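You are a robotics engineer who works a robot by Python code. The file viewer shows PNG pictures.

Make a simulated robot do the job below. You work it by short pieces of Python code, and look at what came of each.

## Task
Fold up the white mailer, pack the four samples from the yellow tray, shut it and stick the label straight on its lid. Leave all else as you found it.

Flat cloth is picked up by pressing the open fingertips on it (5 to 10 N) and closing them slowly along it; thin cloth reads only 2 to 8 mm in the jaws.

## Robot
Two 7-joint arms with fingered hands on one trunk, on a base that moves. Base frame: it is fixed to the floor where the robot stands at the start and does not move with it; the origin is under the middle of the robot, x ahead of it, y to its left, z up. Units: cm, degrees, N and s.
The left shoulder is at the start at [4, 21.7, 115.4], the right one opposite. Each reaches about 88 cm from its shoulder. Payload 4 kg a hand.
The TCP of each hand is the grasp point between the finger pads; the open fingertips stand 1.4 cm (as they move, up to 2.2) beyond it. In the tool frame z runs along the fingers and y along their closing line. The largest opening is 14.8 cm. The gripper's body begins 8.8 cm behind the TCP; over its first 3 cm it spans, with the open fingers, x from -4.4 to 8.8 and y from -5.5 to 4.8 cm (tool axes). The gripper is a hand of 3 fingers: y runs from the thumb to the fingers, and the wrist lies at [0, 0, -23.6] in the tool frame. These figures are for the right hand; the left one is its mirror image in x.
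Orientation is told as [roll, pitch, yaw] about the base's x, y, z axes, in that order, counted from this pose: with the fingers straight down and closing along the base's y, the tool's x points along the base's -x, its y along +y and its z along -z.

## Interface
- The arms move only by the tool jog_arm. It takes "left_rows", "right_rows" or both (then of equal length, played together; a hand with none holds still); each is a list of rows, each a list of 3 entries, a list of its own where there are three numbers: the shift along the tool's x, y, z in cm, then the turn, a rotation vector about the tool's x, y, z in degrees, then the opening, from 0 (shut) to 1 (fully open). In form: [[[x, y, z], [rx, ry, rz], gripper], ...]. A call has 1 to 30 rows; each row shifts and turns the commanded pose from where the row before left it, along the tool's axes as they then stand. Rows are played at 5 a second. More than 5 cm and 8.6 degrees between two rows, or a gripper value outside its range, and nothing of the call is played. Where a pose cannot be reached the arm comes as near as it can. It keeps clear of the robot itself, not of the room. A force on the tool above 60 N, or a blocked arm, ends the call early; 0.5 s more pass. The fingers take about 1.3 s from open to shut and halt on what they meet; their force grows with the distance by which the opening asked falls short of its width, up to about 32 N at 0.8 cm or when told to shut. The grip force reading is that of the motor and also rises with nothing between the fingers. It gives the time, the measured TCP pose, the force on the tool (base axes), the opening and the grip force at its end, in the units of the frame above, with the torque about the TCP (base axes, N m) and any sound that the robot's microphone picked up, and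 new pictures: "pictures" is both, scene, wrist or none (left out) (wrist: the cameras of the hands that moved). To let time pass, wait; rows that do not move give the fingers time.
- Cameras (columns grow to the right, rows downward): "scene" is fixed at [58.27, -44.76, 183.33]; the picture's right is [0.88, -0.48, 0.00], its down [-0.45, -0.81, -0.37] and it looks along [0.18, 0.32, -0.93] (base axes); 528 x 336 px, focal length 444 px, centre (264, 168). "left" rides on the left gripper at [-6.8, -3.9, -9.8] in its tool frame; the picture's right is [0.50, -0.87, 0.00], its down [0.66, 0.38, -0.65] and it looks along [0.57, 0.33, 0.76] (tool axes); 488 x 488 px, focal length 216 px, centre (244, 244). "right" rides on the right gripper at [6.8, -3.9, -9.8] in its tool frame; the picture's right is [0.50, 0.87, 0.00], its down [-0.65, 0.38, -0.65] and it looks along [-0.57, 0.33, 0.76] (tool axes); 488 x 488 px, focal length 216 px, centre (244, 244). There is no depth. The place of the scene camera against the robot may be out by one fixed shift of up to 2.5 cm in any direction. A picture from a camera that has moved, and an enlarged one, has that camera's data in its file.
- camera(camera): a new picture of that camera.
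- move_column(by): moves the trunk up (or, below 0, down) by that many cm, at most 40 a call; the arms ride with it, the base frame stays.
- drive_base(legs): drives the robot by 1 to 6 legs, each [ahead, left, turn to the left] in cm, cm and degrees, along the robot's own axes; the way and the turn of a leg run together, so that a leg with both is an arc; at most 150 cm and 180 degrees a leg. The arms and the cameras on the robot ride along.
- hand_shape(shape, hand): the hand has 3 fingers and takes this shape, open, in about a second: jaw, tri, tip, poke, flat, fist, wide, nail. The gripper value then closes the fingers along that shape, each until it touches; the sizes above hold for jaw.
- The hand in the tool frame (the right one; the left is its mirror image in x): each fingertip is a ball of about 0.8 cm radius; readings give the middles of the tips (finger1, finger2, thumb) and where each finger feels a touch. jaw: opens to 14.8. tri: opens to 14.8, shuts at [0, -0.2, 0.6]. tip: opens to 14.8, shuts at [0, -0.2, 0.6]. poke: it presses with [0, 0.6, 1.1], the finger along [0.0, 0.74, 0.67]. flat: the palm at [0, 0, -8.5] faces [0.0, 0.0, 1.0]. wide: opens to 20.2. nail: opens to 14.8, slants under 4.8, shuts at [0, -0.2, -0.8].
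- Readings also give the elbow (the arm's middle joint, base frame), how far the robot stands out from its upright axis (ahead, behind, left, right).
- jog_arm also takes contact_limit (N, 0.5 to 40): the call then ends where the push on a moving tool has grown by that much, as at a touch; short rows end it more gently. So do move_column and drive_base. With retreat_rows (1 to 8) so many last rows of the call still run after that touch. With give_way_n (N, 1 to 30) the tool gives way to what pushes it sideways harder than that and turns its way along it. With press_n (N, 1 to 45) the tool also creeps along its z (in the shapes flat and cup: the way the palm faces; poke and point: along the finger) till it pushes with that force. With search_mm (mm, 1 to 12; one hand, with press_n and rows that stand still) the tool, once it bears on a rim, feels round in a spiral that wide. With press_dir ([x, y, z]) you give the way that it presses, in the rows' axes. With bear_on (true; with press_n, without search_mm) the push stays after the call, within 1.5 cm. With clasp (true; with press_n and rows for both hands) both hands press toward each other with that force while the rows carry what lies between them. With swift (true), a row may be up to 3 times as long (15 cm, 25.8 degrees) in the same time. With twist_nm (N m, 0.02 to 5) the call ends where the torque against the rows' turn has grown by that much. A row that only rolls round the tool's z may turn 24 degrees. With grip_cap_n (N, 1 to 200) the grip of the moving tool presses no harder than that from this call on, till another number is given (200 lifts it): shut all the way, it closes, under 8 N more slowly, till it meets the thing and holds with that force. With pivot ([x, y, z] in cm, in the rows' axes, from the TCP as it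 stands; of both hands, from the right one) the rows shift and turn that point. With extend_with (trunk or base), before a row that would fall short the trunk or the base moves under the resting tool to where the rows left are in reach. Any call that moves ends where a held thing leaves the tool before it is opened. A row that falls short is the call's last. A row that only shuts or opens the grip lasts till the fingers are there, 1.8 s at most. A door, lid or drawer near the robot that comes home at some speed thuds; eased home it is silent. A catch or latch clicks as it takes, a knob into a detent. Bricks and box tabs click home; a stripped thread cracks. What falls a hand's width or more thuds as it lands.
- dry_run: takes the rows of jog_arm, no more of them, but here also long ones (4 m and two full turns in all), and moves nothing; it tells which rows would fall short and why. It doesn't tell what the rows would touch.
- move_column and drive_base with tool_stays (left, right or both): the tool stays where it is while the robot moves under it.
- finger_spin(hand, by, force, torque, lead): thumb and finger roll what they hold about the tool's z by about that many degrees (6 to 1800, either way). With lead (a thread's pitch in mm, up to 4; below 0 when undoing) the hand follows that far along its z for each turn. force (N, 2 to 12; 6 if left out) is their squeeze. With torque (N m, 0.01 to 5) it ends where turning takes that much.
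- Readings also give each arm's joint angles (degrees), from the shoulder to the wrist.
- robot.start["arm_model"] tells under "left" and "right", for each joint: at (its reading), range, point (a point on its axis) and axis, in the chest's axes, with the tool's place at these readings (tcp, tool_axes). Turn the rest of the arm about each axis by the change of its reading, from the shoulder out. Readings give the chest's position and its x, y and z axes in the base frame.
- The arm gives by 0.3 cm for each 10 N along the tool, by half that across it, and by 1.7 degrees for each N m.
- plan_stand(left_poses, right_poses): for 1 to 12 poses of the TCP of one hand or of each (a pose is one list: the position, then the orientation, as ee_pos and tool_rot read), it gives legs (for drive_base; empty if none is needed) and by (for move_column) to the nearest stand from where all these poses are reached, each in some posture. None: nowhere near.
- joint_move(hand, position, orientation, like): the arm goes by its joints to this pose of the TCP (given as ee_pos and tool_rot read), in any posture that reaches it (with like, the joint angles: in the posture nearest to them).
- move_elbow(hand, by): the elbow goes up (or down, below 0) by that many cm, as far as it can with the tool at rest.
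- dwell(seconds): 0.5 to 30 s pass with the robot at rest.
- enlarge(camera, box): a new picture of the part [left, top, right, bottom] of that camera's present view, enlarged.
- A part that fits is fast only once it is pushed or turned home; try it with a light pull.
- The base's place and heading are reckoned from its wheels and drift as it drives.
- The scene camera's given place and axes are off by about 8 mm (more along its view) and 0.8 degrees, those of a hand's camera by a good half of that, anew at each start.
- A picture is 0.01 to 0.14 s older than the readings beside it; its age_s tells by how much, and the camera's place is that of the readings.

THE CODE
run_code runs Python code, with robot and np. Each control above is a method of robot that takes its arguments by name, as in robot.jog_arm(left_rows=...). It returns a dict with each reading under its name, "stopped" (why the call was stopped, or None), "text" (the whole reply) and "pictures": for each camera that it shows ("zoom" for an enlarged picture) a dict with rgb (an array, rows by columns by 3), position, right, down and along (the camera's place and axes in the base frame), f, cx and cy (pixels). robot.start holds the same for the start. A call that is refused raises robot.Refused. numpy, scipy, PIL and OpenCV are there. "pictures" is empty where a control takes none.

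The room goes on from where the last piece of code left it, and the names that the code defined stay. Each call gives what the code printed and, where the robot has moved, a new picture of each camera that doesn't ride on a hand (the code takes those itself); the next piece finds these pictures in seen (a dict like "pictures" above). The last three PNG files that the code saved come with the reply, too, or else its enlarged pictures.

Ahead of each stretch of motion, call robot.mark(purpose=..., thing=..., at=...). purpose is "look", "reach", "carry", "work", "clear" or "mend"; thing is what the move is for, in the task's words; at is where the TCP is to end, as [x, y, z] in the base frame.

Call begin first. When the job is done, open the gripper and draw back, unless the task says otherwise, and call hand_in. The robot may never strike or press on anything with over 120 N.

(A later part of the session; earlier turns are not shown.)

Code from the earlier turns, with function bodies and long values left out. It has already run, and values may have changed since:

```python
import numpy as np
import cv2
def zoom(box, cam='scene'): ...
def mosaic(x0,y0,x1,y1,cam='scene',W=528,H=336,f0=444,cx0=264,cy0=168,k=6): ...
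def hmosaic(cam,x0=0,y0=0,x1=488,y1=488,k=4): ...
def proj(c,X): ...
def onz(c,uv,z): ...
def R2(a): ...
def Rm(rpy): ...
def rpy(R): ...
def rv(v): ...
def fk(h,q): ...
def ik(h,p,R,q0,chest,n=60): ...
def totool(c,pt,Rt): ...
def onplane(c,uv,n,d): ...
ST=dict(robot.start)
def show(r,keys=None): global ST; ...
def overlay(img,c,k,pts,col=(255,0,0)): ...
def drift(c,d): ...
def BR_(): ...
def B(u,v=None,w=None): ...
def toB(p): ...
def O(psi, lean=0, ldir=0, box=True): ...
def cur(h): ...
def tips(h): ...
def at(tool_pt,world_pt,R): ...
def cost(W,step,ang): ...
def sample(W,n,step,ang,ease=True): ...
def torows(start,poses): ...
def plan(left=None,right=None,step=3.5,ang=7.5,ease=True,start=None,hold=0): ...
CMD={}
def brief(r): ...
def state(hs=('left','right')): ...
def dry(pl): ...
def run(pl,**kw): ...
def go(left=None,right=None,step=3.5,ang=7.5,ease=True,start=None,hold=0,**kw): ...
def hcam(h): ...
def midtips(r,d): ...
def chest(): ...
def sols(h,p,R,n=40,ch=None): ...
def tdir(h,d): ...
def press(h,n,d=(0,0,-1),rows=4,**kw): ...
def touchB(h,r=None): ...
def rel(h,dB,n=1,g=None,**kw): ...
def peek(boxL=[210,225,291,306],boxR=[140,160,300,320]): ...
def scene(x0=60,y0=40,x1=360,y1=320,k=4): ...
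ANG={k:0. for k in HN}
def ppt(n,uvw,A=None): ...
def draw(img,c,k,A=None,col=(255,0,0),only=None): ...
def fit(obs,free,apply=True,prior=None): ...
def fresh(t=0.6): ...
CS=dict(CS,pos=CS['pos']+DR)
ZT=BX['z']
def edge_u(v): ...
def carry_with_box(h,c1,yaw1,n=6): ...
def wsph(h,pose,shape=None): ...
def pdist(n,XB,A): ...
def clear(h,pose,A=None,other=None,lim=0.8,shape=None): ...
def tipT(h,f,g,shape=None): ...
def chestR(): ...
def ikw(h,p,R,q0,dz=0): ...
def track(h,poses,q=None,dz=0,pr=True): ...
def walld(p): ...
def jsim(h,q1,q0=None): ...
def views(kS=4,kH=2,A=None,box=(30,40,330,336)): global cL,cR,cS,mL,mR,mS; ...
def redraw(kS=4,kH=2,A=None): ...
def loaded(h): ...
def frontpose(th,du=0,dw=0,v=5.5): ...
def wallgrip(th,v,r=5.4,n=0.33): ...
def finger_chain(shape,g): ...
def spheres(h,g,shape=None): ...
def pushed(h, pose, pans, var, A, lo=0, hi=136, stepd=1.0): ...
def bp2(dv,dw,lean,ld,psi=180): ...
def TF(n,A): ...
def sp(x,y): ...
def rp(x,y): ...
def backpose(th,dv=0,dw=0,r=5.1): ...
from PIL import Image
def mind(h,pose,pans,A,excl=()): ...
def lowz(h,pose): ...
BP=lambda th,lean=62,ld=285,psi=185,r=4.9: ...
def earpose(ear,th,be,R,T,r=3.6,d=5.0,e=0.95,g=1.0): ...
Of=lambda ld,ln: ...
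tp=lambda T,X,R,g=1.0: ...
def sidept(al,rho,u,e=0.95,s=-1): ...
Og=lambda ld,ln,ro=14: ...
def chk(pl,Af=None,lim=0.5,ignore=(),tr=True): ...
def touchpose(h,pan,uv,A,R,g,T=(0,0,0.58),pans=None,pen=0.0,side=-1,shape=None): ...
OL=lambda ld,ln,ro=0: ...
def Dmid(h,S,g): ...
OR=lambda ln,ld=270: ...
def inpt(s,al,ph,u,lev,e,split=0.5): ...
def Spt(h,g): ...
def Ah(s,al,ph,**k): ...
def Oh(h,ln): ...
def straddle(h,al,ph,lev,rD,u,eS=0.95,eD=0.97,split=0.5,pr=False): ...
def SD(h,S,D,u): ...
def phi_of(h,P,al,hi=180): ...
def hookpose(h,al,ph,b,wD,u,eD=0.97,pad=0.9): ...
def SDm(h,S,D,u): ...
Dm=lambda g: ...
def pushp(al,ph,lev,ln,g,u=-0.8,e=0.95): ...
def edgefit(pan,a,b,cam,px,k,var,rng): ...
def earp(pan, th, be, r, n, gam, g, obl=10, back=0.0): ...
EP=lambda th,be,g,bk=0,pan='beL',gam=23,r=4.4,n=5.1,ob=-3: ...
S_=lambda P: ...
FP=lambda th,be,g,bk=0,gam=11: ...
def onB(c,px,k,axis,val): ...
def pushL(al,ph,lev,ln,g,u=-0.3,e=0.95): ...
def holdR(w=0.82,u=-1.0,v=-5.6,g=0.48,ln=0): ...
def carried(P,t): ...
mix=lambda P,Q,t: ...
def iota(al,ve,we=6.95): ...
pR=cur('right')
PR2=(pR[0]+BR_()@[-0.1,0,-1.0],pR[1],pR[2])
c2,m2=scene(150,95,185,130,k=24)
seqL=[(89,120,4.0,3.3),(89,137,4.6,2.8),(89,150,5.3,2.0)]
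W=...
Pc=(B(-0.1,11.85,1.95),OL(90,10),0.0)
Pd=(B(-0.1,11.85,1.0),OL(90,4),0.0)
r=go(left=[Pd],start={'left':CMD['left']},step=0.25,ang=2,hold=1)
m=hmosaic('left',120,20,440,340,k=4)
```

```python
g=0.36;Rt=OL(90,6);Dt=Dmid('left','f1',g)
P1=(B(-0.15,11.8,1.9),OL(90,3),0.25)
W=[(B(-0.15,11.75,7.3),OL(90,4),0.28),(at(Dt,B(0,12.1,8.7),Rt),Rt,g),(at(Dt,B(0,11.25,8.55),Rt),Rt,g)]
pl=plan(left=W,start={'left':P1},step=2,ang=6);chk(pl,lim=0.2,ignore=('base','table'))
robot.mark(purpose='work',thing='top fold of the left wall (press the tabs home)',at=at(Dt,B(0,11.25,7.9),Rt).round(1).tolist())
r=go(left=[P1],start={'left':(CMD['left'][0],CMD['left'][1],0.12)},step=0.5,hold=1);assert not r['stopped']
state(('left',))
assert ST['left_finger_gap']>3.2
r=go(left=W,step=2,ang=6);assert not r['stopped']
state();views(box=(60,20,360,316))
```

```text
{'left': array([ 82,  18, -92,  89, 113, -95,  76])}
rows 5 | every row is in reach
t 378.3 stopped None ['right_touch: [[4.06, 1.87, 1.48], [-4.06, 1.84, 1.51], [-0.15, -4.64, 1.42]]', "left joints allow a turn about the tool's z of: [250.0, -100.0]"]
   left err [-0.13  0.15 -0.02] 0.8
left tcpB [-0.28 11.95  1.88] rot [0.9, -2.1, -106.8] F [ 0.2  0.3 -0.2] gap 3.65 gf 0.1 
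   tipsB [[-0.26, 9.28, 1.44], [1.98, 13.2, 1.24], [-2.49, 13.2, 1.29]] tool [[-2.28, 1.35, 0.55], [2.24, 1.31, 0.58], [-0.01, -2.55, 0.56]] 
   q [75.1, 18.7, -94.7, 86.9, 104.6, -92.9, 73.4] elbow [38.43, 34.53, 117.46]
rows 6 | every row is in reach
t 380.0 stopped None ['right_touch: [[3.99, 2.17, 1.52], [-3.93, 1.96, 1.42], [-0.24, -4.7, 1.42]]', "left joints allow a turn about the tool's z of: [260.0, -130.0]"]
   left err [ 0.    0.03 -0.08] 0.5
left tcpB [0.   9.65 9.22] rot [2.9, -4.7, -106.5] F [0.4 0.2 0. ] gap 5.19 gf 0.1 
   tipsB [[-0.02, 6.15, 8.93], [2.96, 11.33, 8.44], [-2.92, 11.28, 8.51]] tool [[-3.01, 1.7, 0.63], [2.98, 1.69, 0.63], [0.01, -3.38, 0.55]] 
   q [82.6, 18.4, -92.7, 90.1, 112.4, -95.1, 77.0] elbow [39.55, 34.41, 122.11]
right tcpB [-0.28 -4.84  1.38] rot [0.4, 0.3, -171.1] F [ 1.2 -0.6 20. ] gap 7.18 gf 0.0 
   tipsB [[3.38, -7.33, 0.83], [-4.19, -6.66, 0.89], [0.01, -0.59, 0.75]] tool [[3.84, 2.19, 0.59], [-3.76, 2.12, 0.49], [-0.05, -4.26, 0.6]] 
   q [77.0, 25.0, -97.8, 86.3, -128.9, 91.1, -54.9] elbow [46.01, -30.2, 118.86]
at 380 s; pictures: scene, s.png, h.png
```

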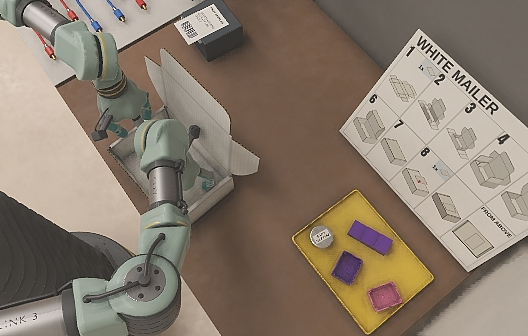

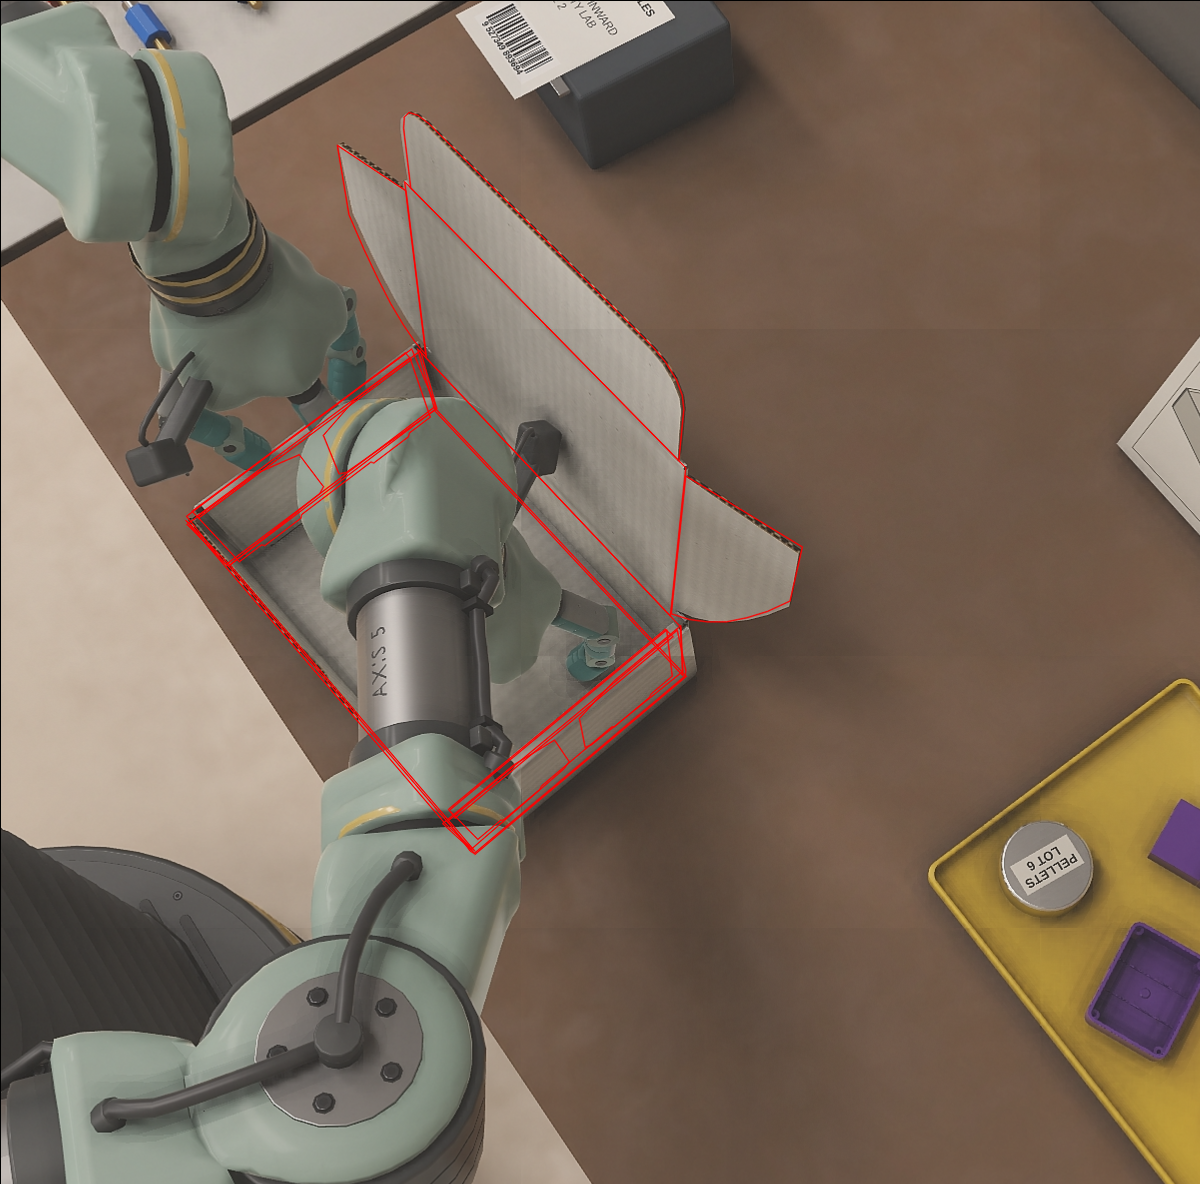

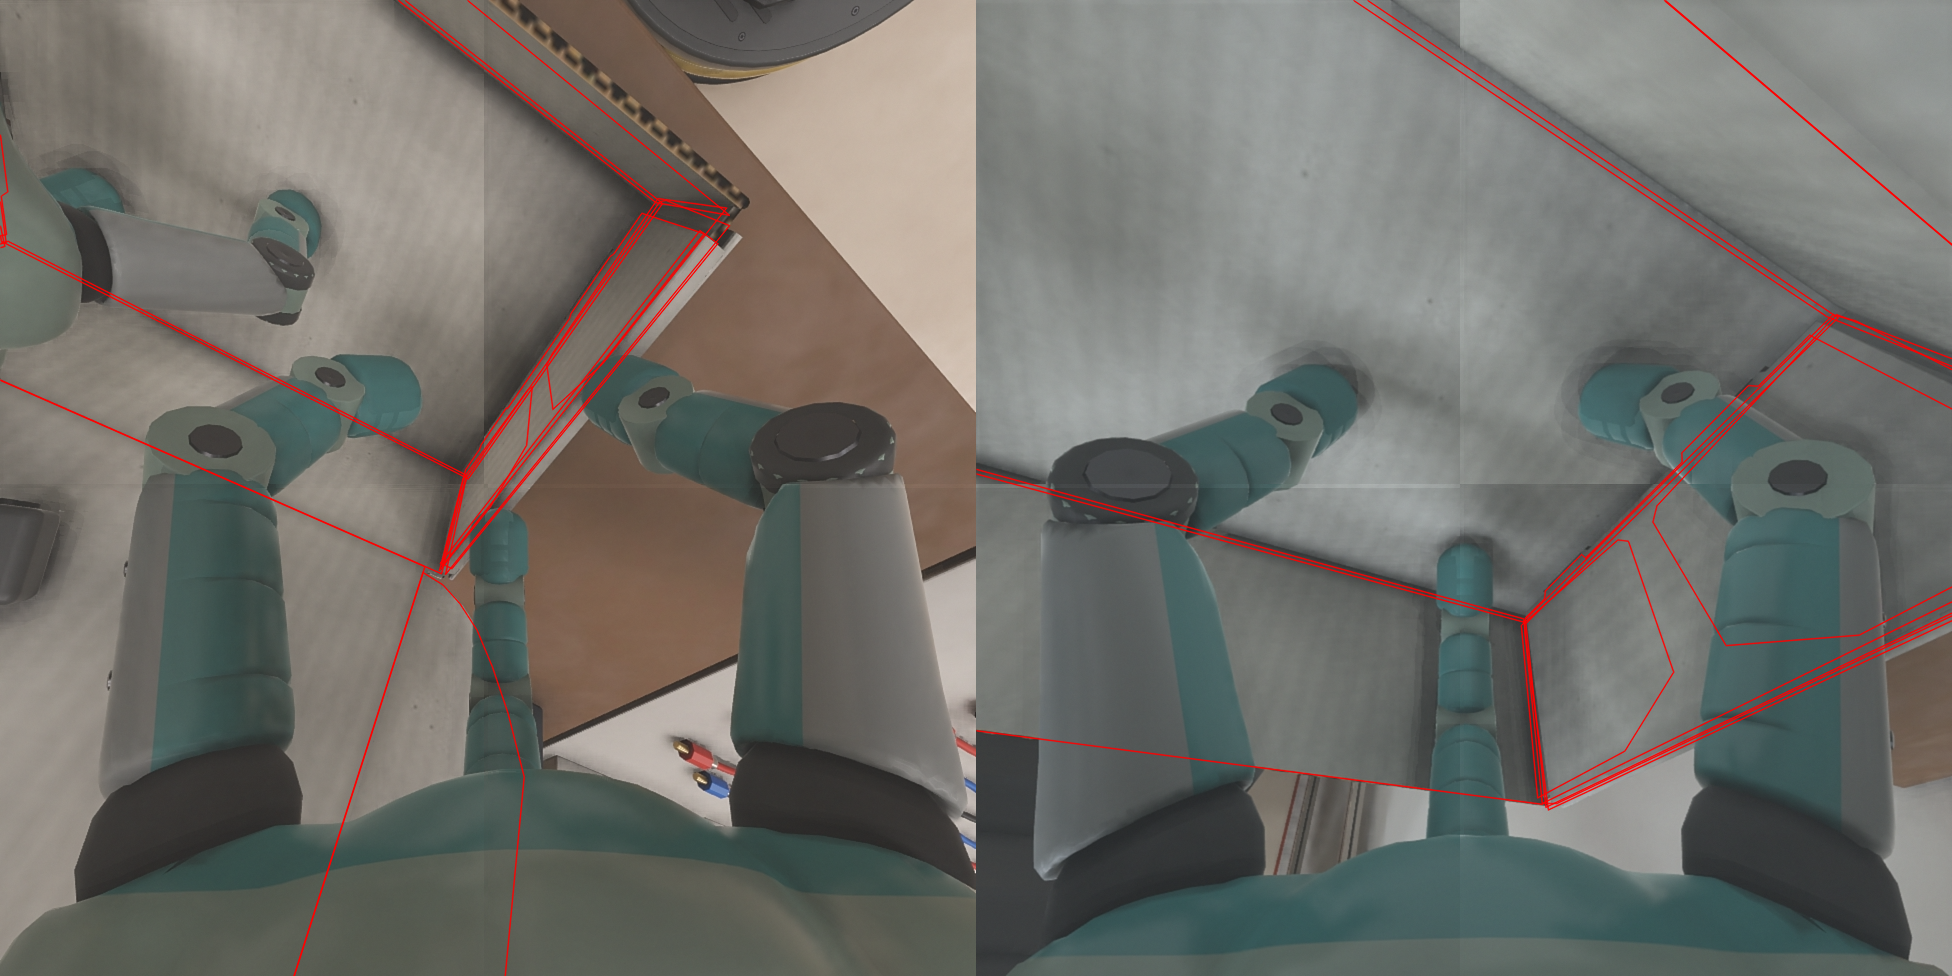

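```python
r=go(left=[(at(Dt,B(0,11.4,8.1),Rt),Rt,g),(at(Dt,B(0,11.4,6.6),Rt),Rt,g)],step=0.3,hold=2)
state();c2,m2=scene(60,20,528,336,k=3);Image.fromarray(m2).save('a.png')
```

```text
rows 10 | every row is in reach
t 382.7 stopped None ['left_mean force: [-4.63, 1.99, 21.43]', 'left_touch: [-, [2.29, 0.85, 1.25], [-0.07, -3.19, 1.2]]', 'right_mean force: [2.47, 1.47, 18.59]', 'right_touch: [[3.89, 1.96, 1.48], [-4.04, 1.88, 1.53], [-0.16, -4.79, 1.4]]', "left joints allow a turn about the tool's z of: [260.0, -130.0]", 'heard: click, click']
   left err [-0.01  0.09  1.08] 0.6
left tcpB [-0.01  9.87  8.43] rot [2.7, -5.7, -106.8] F [-2.4  2.3 21.4] gap 5.09 gf 0.9 
   tipsB [[0.02, 6.9, 8.28], [2.16, 11.16, 7.99], [-2.6, 11.3, 7.92]] tool [[-2.52, 1.5, 0.48], [2.24, 1.21, 0.28], [-0.02, -2.98, 0.38]] 
   q [81.2, 18.7, -92.2, 88.9, 112.1, -94.3, 74.7] elbow [39.21, 34.5, 121.08]
right tcpB [-0.33 -4.85  1.28] rot [0.5, 0.4, -171.0] F [ 2.4  0.7 18.8] gap 7.19 gf 0.0 
   tipsB [[3.33, -7.34, 0.74], [-4.16, -6.87, 0.65], [0.05, -0.4, 0.62]] tool [[3.84, 2.19, 0.59], [-3.66, 2.31, 0.63], [0.03, -4.47, 0.63]] 
   q [76.9, 24.8, -97.8, 85.8, -128.8, 90.9, -55.2] elbow [45.94, -29.6, 118.72]
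at 383 s; pictures: scene, a.png
```

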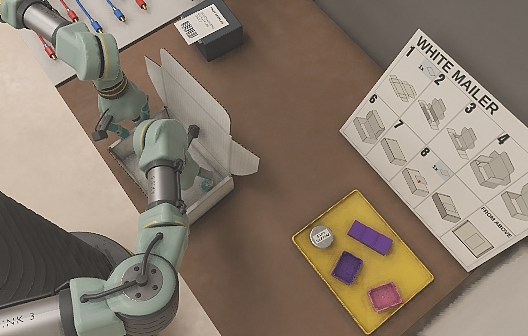

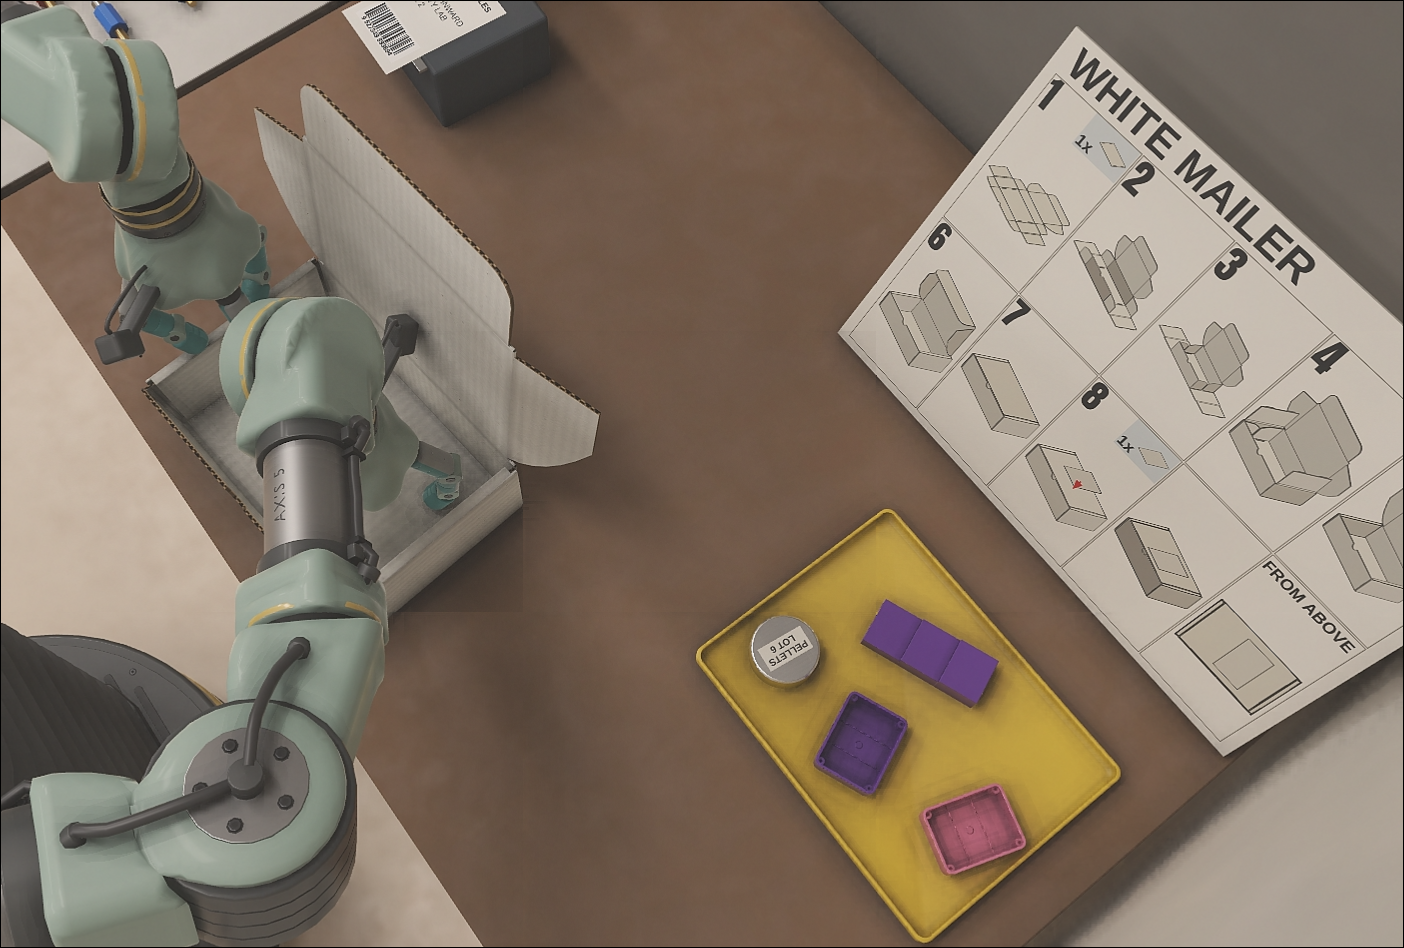

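```python
cT,mT=scene(285,185,440,336,k=9);Image.fromarray(mT).save('a.png')
print(CS['pos'],ZT)
```

```text
[ 57.66590697 -43.47369202 182.11458092] 86.33548127929846
at 383 s; pictures: a.png
```

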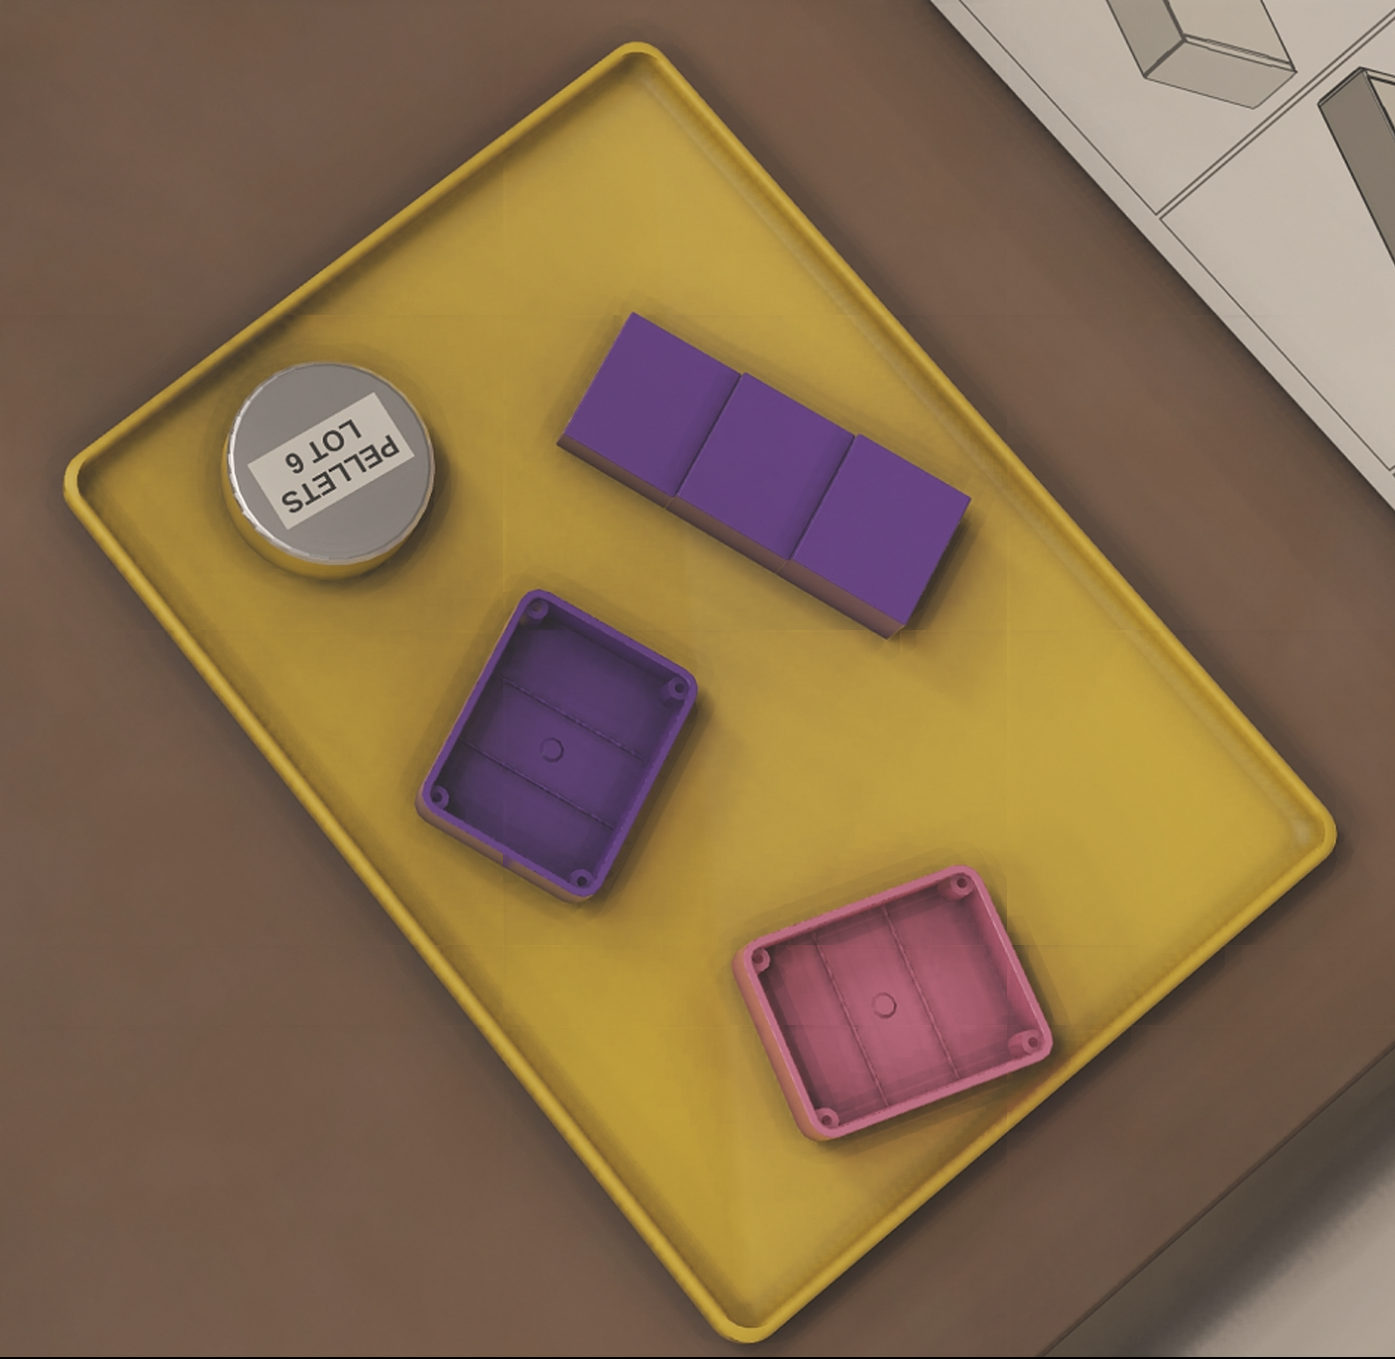

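```python
ZF=86.4
def hgt(top,bot,c=cT,k=9,z0=ZF):
    X=onz(c,np.array(bot)/k,z0);hs=np.arange(0,5,0.02);e=[np.linalg.norm(proj(c,X+[0,0,h])-np.array(top)/k) for h in hs];i=int(np.argmin(e));return round(hs[i],2),round(e[i]*k,1)
print('bar',hgt((905,624),(888,639)),hgt((562,438),(557,443)))
print('px per cm height',(proj(cT,np.array([82,-38,88.4]))-proj(cT,np.array([82,-38,87.4])))*9,(proj(cT,np.array([79,-30,88.4]))-proj(cT,np.array([79,-30,87.4])))*9,(proj(cT,np.array([84,-47,88.4]))-proj(cT,np.array([84,-47,87.4])))*9)
Z=lambda px,z:onz(cT,np.array(px)/9,z)
for nm,pts,h in [('bar',[(632,312),(562,438),(905,624),(971,498)],(0.6,0.6,1.7,1.7)),('purple',[(529,582),(414,804),(593,905),(704,677)],[1.7]*4),('pink',[(738,945),(814,1144),(1059,1053),(972,859)],[1.7]*4),('tin',[(230,463),(332,564),(434,463),(332,362)],[2]*4),('tray',[(640,42),(65,482),(748,1342),(1336,835)],[1.2]*4)]:
    P=np.array([Z(p,ZF+hh) for p,hh in zip(pts,h)]);d=np.roll(P,-1,0)-P
    print(nm,P[:,:2].round(2).tolist(),'c',P.mean(0).round(2),'sides',np.linalg.norm(d[:,:2],axis=1).round(2),'ang',np.degrees(np.arctan2(d[:,1],d[:,0])).round(1))
for nm,px in (('purple boss',(552,750)),('pink boss',(885,1006))):print(nm,Z(px,ZF+0.3).round(2))
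imgs=[]
for bx in ((305,220,339,254),(328,247,368,287),(363,277,405,319)):
    c_,m_=scene(*bx,k=int(600/(bx[2]-bx[0])));imgs.append(cv2.resize(m_,(620,620)))
Image.fromarray(np.hstack(imgs)).save('a.png')
```

```text
bar (np.float64(1.7), np.float64(1.5)) (np.float64(0.58), np.float64(1.1))
px per cm height [ 7.90450336 -7.56801771] [ 4.92803566 -9.67015772] [11.10017709 -4.66352075]
bar [[87.76, -30.28], [84.55, -32.09], [88.87, -39.86], [91.96, -38.15]] c [ 88.28 -35.09  87.55] sides [3.69 8.89 3.53 8.92] ang [-150.5  -60.9   29.   118.1]
purple [[81.67, -34.76], [76.55, -37.81], [78.93, -41.72], [84.04, -38.61]] c [ 80.3  -38.23  88.1 ] sides [5.96 4.58 5.99 4.53] ang [-149.2  -58.7   31.3  121.6]
pink [[81.34, -44.07], [80.41, -48.5], [86.36, -49.55], [87.12, -45.07]] c [ 83.81 -46.8   88.1 ] sides [4.53 6.04 4.54 5.87] ang [-101.9  -10.    80.4  170.2]
tin [[76.91, -28.95], [77.77, -32.18], [81.16, -31.3], [80.33, -28.03]] c [ 79.04 -30.11  88.4 ] sides [3.34 3.51 3.37 3.54] ang [ -75.2   14.6  104.2 -164.9]
tray [[91.57, -24.63], [73.38, -27.31], [76.89, -51.29], [94.97, -48.71]] c [ 84.2  -37.98  87.6 ] sides [18.38 24.23 18.26 24.31] ang [-171.6  -81.7    8.1   98. ]
purple boss [ 80.35 -38.24  86.7 ]
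pink boss [ 83.89 -46.85  86.7 ]
at 383 s; pictures: a.png
```

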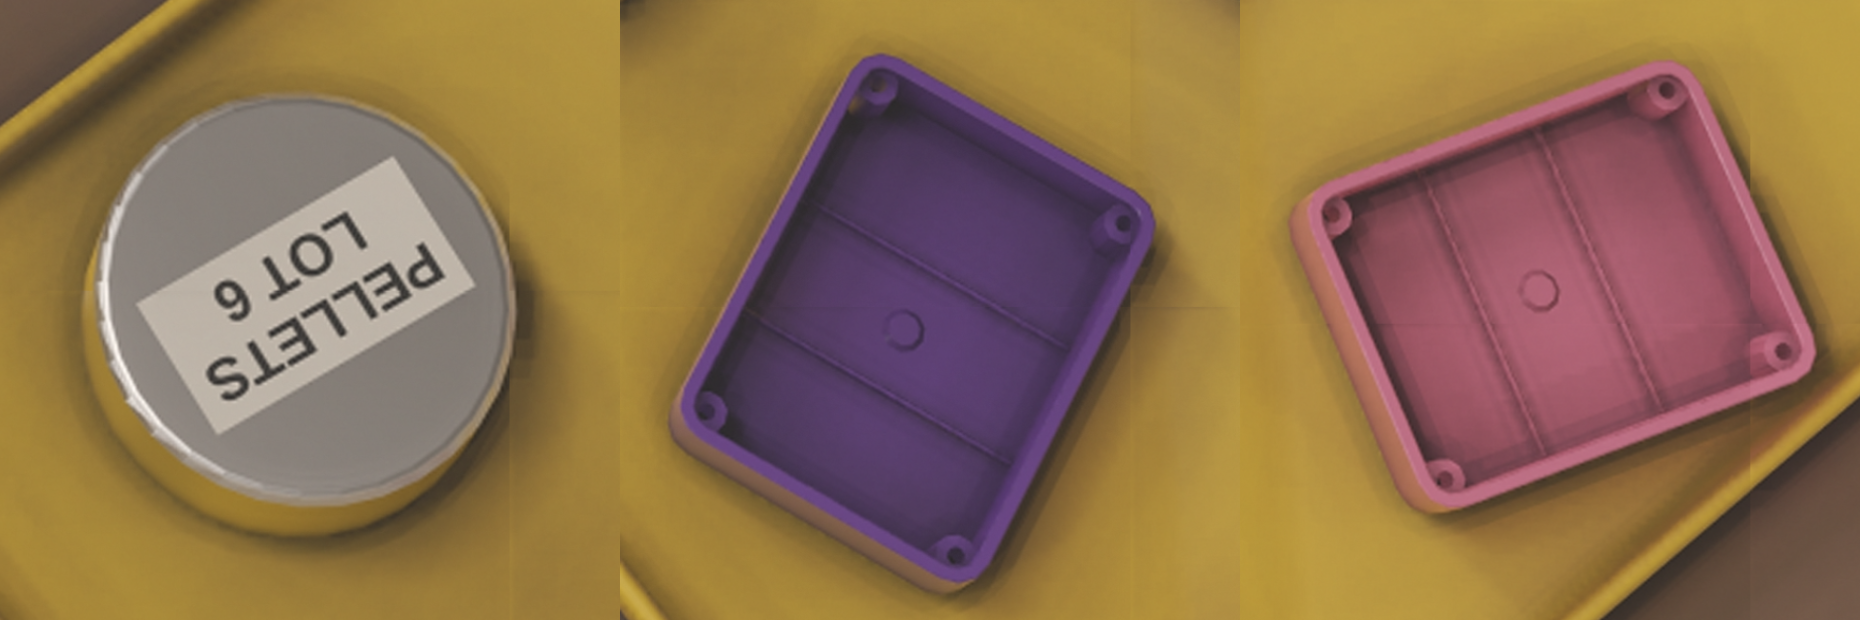

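```python
from scipy.optimize import differential_evolution
ANG.update(Ah(1,90,180));ANG.update(topL=85,inL=95,topR=85,inR=95,feL=90,beL=90,front=85.5,back=85.5,lid=-5)
# item: half sizes along/across the single finger, centre offset along it, open tip radius, pick yaw (base)
IT={'tin':dict(a=2.43,b=2.43,rc=2.43,off=0,ro=3.8,psi=248,sf=158,h=1.8),
    'purple':dict(a=3.0,b=2.28,rc=0.5,off=-0.1,ro=4.3,psi=241,sf=31,h=1.4),
    'bar':dict(a=4.45,b=1.8,rc=0.0,off=-2.25,ro=3.55,psi=269,sf=299,h=1.7),
    'pink':dict(a=2.28,b=3.0,rc=0.5,off=-0.2,ro=4.9,psi=176,sf=86,h=1.4)}
dv=lambda a:np.array([np.cos(np.radians(a)),np.sin(np.radians(a))])
def sdf(P,c,ang,it):
    e=dv(ang);q=np.stack([(P-c)@e,(P-c)@[-e[1],e[0]]],-1);d=np.abs(q)-[it['a']-it['rc'],it['b']-it['rc']]
    return np.linalg.norm(np.maximum(d,0),axis=-1)+np.minimum(d.max(-1),0)-it['rc']
def outline(c,ang,it):
    t=np.radians(np.arange(0,360,15));n=np.stack([np.cos(t),np.sin(t)],-1);q=np.sign(n.round(6))*[it['a']-it['rc'],it['b']-it['rc']]+n*it['rc']
    e=dv(ang);return c+q[:,:1]*e+q[:,1:]*[-e[1],e[0]]
def score(x,order,det=False):
    placed=[];m=[];pen=0
    for i,nm in enumerate(order):
        it=IT[nm];T=x[3*i:3*i+2];dpsi=x[3*i+2];psi=it['psi']+dpsi-13.5;sf=it['sf']+dpsi-13.5
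        F=np.array([dv(sf+k*120) for k in range(3)]);g=(it['ro']-0.65)/7.6;rb=np.interp(g,[0,.45,1],[4.2,5.8,6.5])
        K=T+F*rb;tp_=T+F*it['ro'];c=T+dv(sf)*it['off'];ol=outline(c,sf,it);cam=T+dv(210+psi)*8.4
        mm=[7.9-np.abs(K[:,0]).max()-1.1,10.9-np.abs(K[:,1]).max()-1.1,9.2-cam[0]-1.9,7.5-np.abs(ol[:,0]).max()-1.0,10.9-np.abs(ol[:,1]).max()-1.0]
        for c2_,a2,it2,ol2 in placed: mm+=[sdf(tp_,c2_,a2,it2).min()-0.9,sdf(ol,c2_,a2,it2).min(),sdf(ol2,c,sf,it).min()]
        m.append(min(mm));placed.append((c,sf,it,ol));pen+=abs(dpsi-25)/900+max(0,it['psi']+dpsi-310)/20
    if det:return m,placed
    return -min(min(m),0.9)+pen-0.02*np.minimum(m,1).sum()
best=[]
for order in (('tin','purple','bar','pink'),('bar','tin','purple','pink'),('pink','purple','bar','tin'),('purple','pink','bar','tin'),('bar','purple','pink','tin'),('pink','bar','purple','tin')):
    s=differential_evolution(score,[(-4,4),(-8,8),(-60,90)]*4,args=(order,),maxiter=130,popsize=9,seed=1,polish=False,mutation=(0.3,0.8),recombination=0.5)
    best.append((s.fun,order,s.x));print(order,round(s.fun,2),np.round(score(s.x,order,True)[0],2),s.x.round(1).tolist())
```

```text
('tin', 'purple', 'bar', 'pink') 0.47 [ 1.64 -0.28 -0.3  -0.17] [1.7, 2.2, 28.5, -3.5, -3.1, -12.4, 1.3, -5.0, -52.8, -2.0, 5.1, 63.3]
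('bar', 'tin', 'purple', 'pink') 0.93 [ 1.86 -0.66 -0.88 -0.85] [1.4, 1.3, 24.1, -1.2, -4.6, 25.5, -1.2, -4.6, 24.5, -1.8, 4.8, 39.5]
('pink', 'purple', 'bar', 'tin') 0.11 [ 0.98 -0.02  0.23 -0.01] [-1.6, -3.3, 32.2, -1.4, -3.4, -2.5, 2.5, 3.6, 29.3, -2.6, 1.8, -42.8]
('purple', 'pink', 'bar', 'tin') 0.08 [ 0.05 -0.04  0.59 -0.02] [-0.9, -4.2, 30.4, -1.1, -4.1, 56.2, 0.2, 3.3, 29.7, 3.3, -0.1, 32.0]
('bar', 'purple', 'pink', 'tin') 0.14 [-0.06 -0.11  0.07  0.38] [-1.2, 2.7, 20.6, 2.1, 6.6, 17.1, -1.2, -6.6, 16.3, 3.0, -2.3, 32.1]
('pink', 'bar', 'purple', 'tin') 0.53 [-0.46  0.24 -0.49 -0.36] [-3.3, 4.4, 35.4, 2.8, -3.7, 24.9, 1.8, -4.4, 23.9, 1.8, 6.5, 15.6]
at 383 s; pictures: none, as the robot has not moved
```

```python
views(box=(30,20,528,336),kS=3); state()
```

```text
left tcpB [-0.01  9.87  8.43] rot [2.7, -5.7, -106.8] F [-2.4  2.3 21.4] gap 5.09 gf 0.9 
   tipsB [[0.02, 6.9, 8.28], [2.16, 11.16, 7.99], [-2.6, 11.3, 7.92]] tool [[-2.52, 1.5, 0.48], [2.24, 1.21, 0.28], [-0.02, -2.98, 0.38]] 
   q [81.2, 18.7, -92.2, 88.9, 112.1, -94.3, 74.7] elbow [39.21, 34.5, 121.08]
right tcpB [-0.33 -4.85  1.28] rot [0.5, 0.4, -171.0] F [ 2.4  0.7 18.8] gap 7.19 gf 0.0 
   tipsB [[3.33, -7.34, 0.74], [-4.16, -6.87, 0.65], [0.05, -0.4, 0.62]] tool [[3.84, 2.19, 0.59], [-3.66, 2.31, 0.63], [0.03, -4.47, 0.63]] 
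   q [76.9, 24.8, -97.8, 85.8, -128.8, 90.9, -55.2] elbow [45.94, -29.6, 118.72]
at 383 s; pictures: s.png, h.png
```

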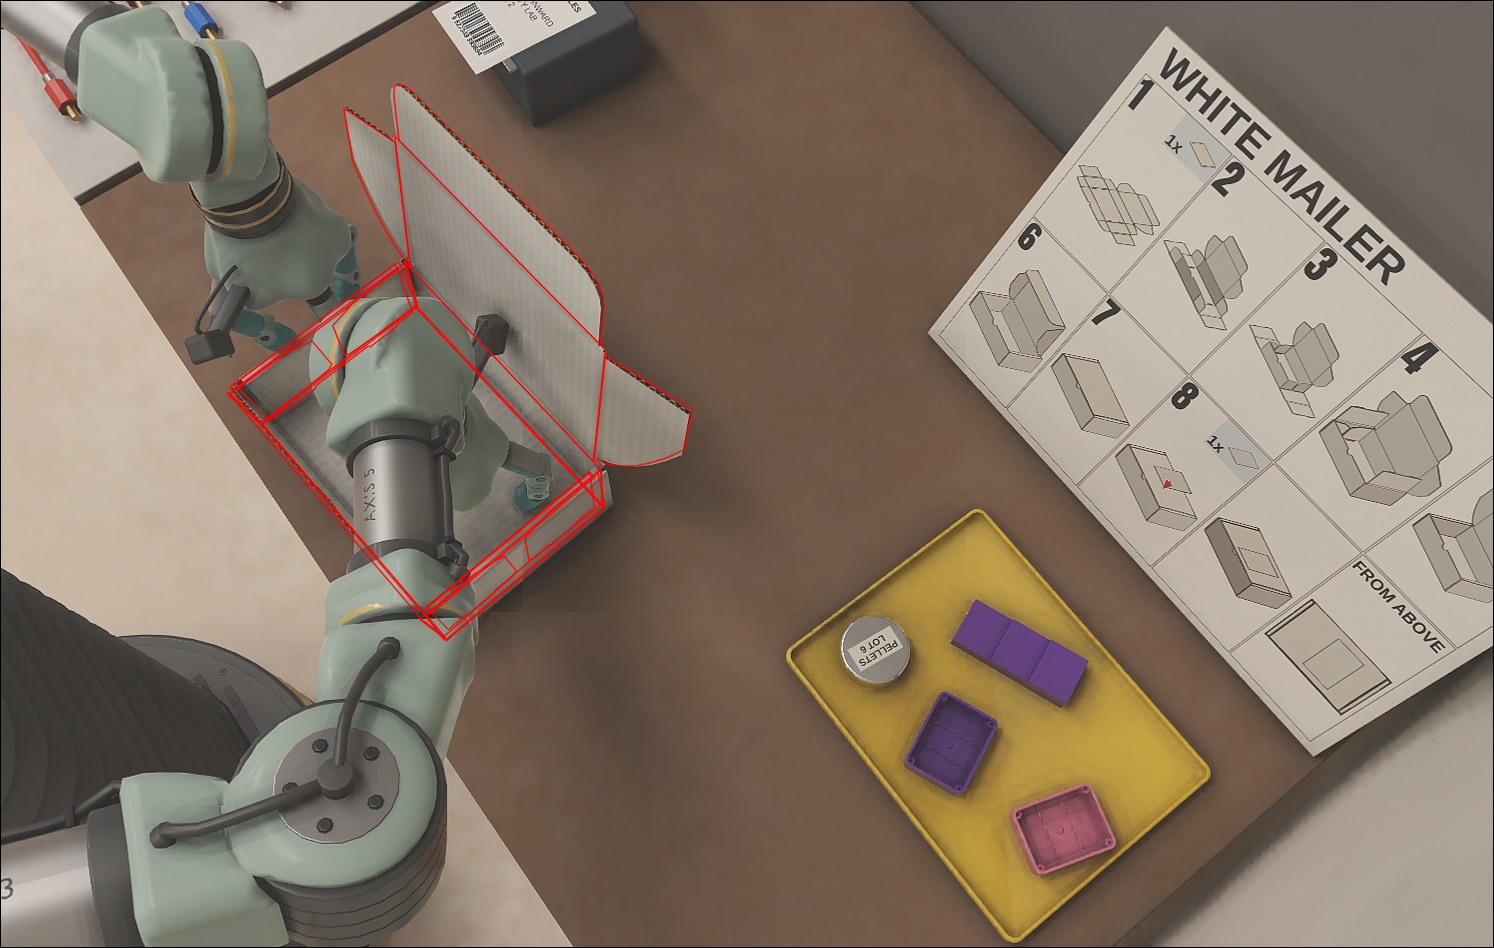

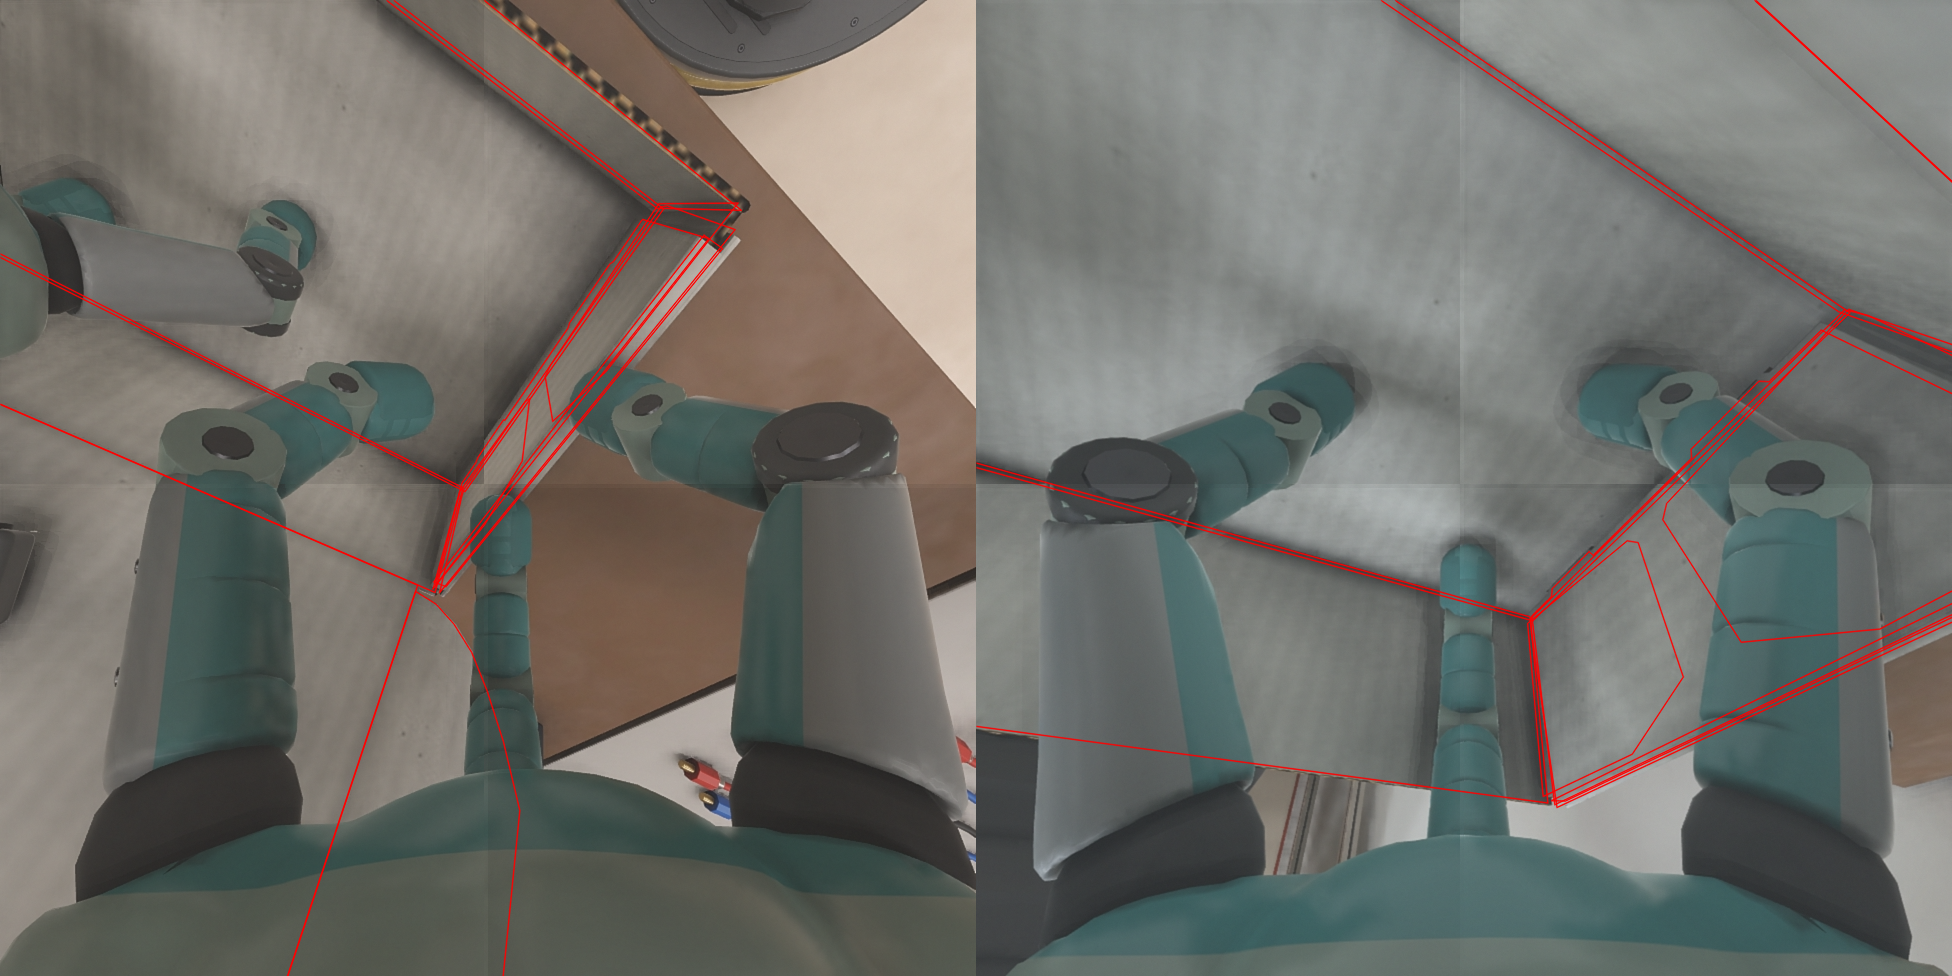

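```python
m=mosaic(330,70,528,280,k=6)
Image.fromarray(m).save('sheet.png')
```

```text
at 383 s; pictures: sheet.png
```

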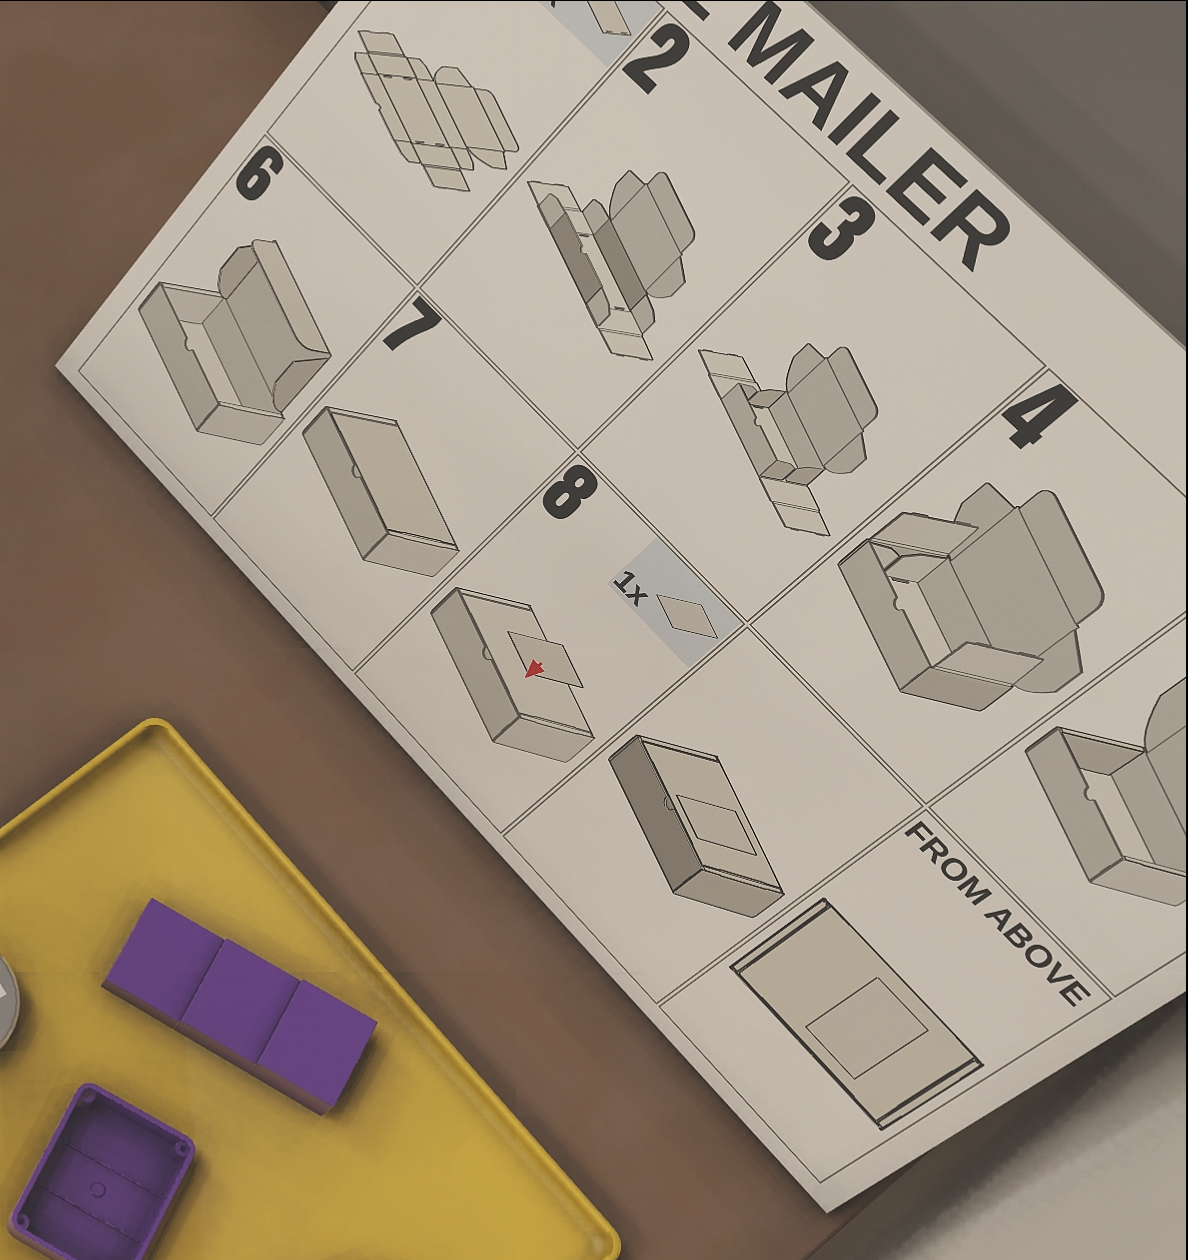

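```python
src=np.float32([(826,899),(983,1064),(883,1129),(730,967)])
S=30
dst=np.float32([(0,0),(23.8,0),(23.8,15.7),(0,15.7)])
H=cv2.getPerspectiveTransform(src,dst*S+100)
o=cv2.warpPerspective(m,H,(int(23.8*S+200),int(15.7*S+200)),flags=cv2.INTER_CUBIC)
Image.fromarray(o).save('sheet.png')
H0=cv2.getPerspectiveTransform(src,dst)
L=cv2.perspectiveTransform(np.float32([[(878,978),(927,1030),(854,1078),(806,1027)]]),H0)[0]
print(L, 'v',11.9-L[:,0],'u',7.85-L[:,1]); print('centre v',11.9-L[:,0].mean(),'u',7.85-L[:,1].mean())
m2=mosaic(150,0,260,70,k=8) if False else None
p=zoom([160,0,260,66]); Image.fromarray(np.asarray(p['rgb']).astype(np.uint8)).resize((1056,672)).save('lab.png')
```

```text
[[10.053365   2.2160463]
 [17.539927   2.256822 ]
 [17.490736  13.796507 ]
 [10.035648  13.775719 ]] v [ 1.8466349 -5.639927  -5.5907364  1.8643513] u [ 5.6339536  5.593178  -5.946507  -5.925719 ]
centre v -1.87992 u -0.16127348
at 383 s; pictures: sheet.png, lab.png
```

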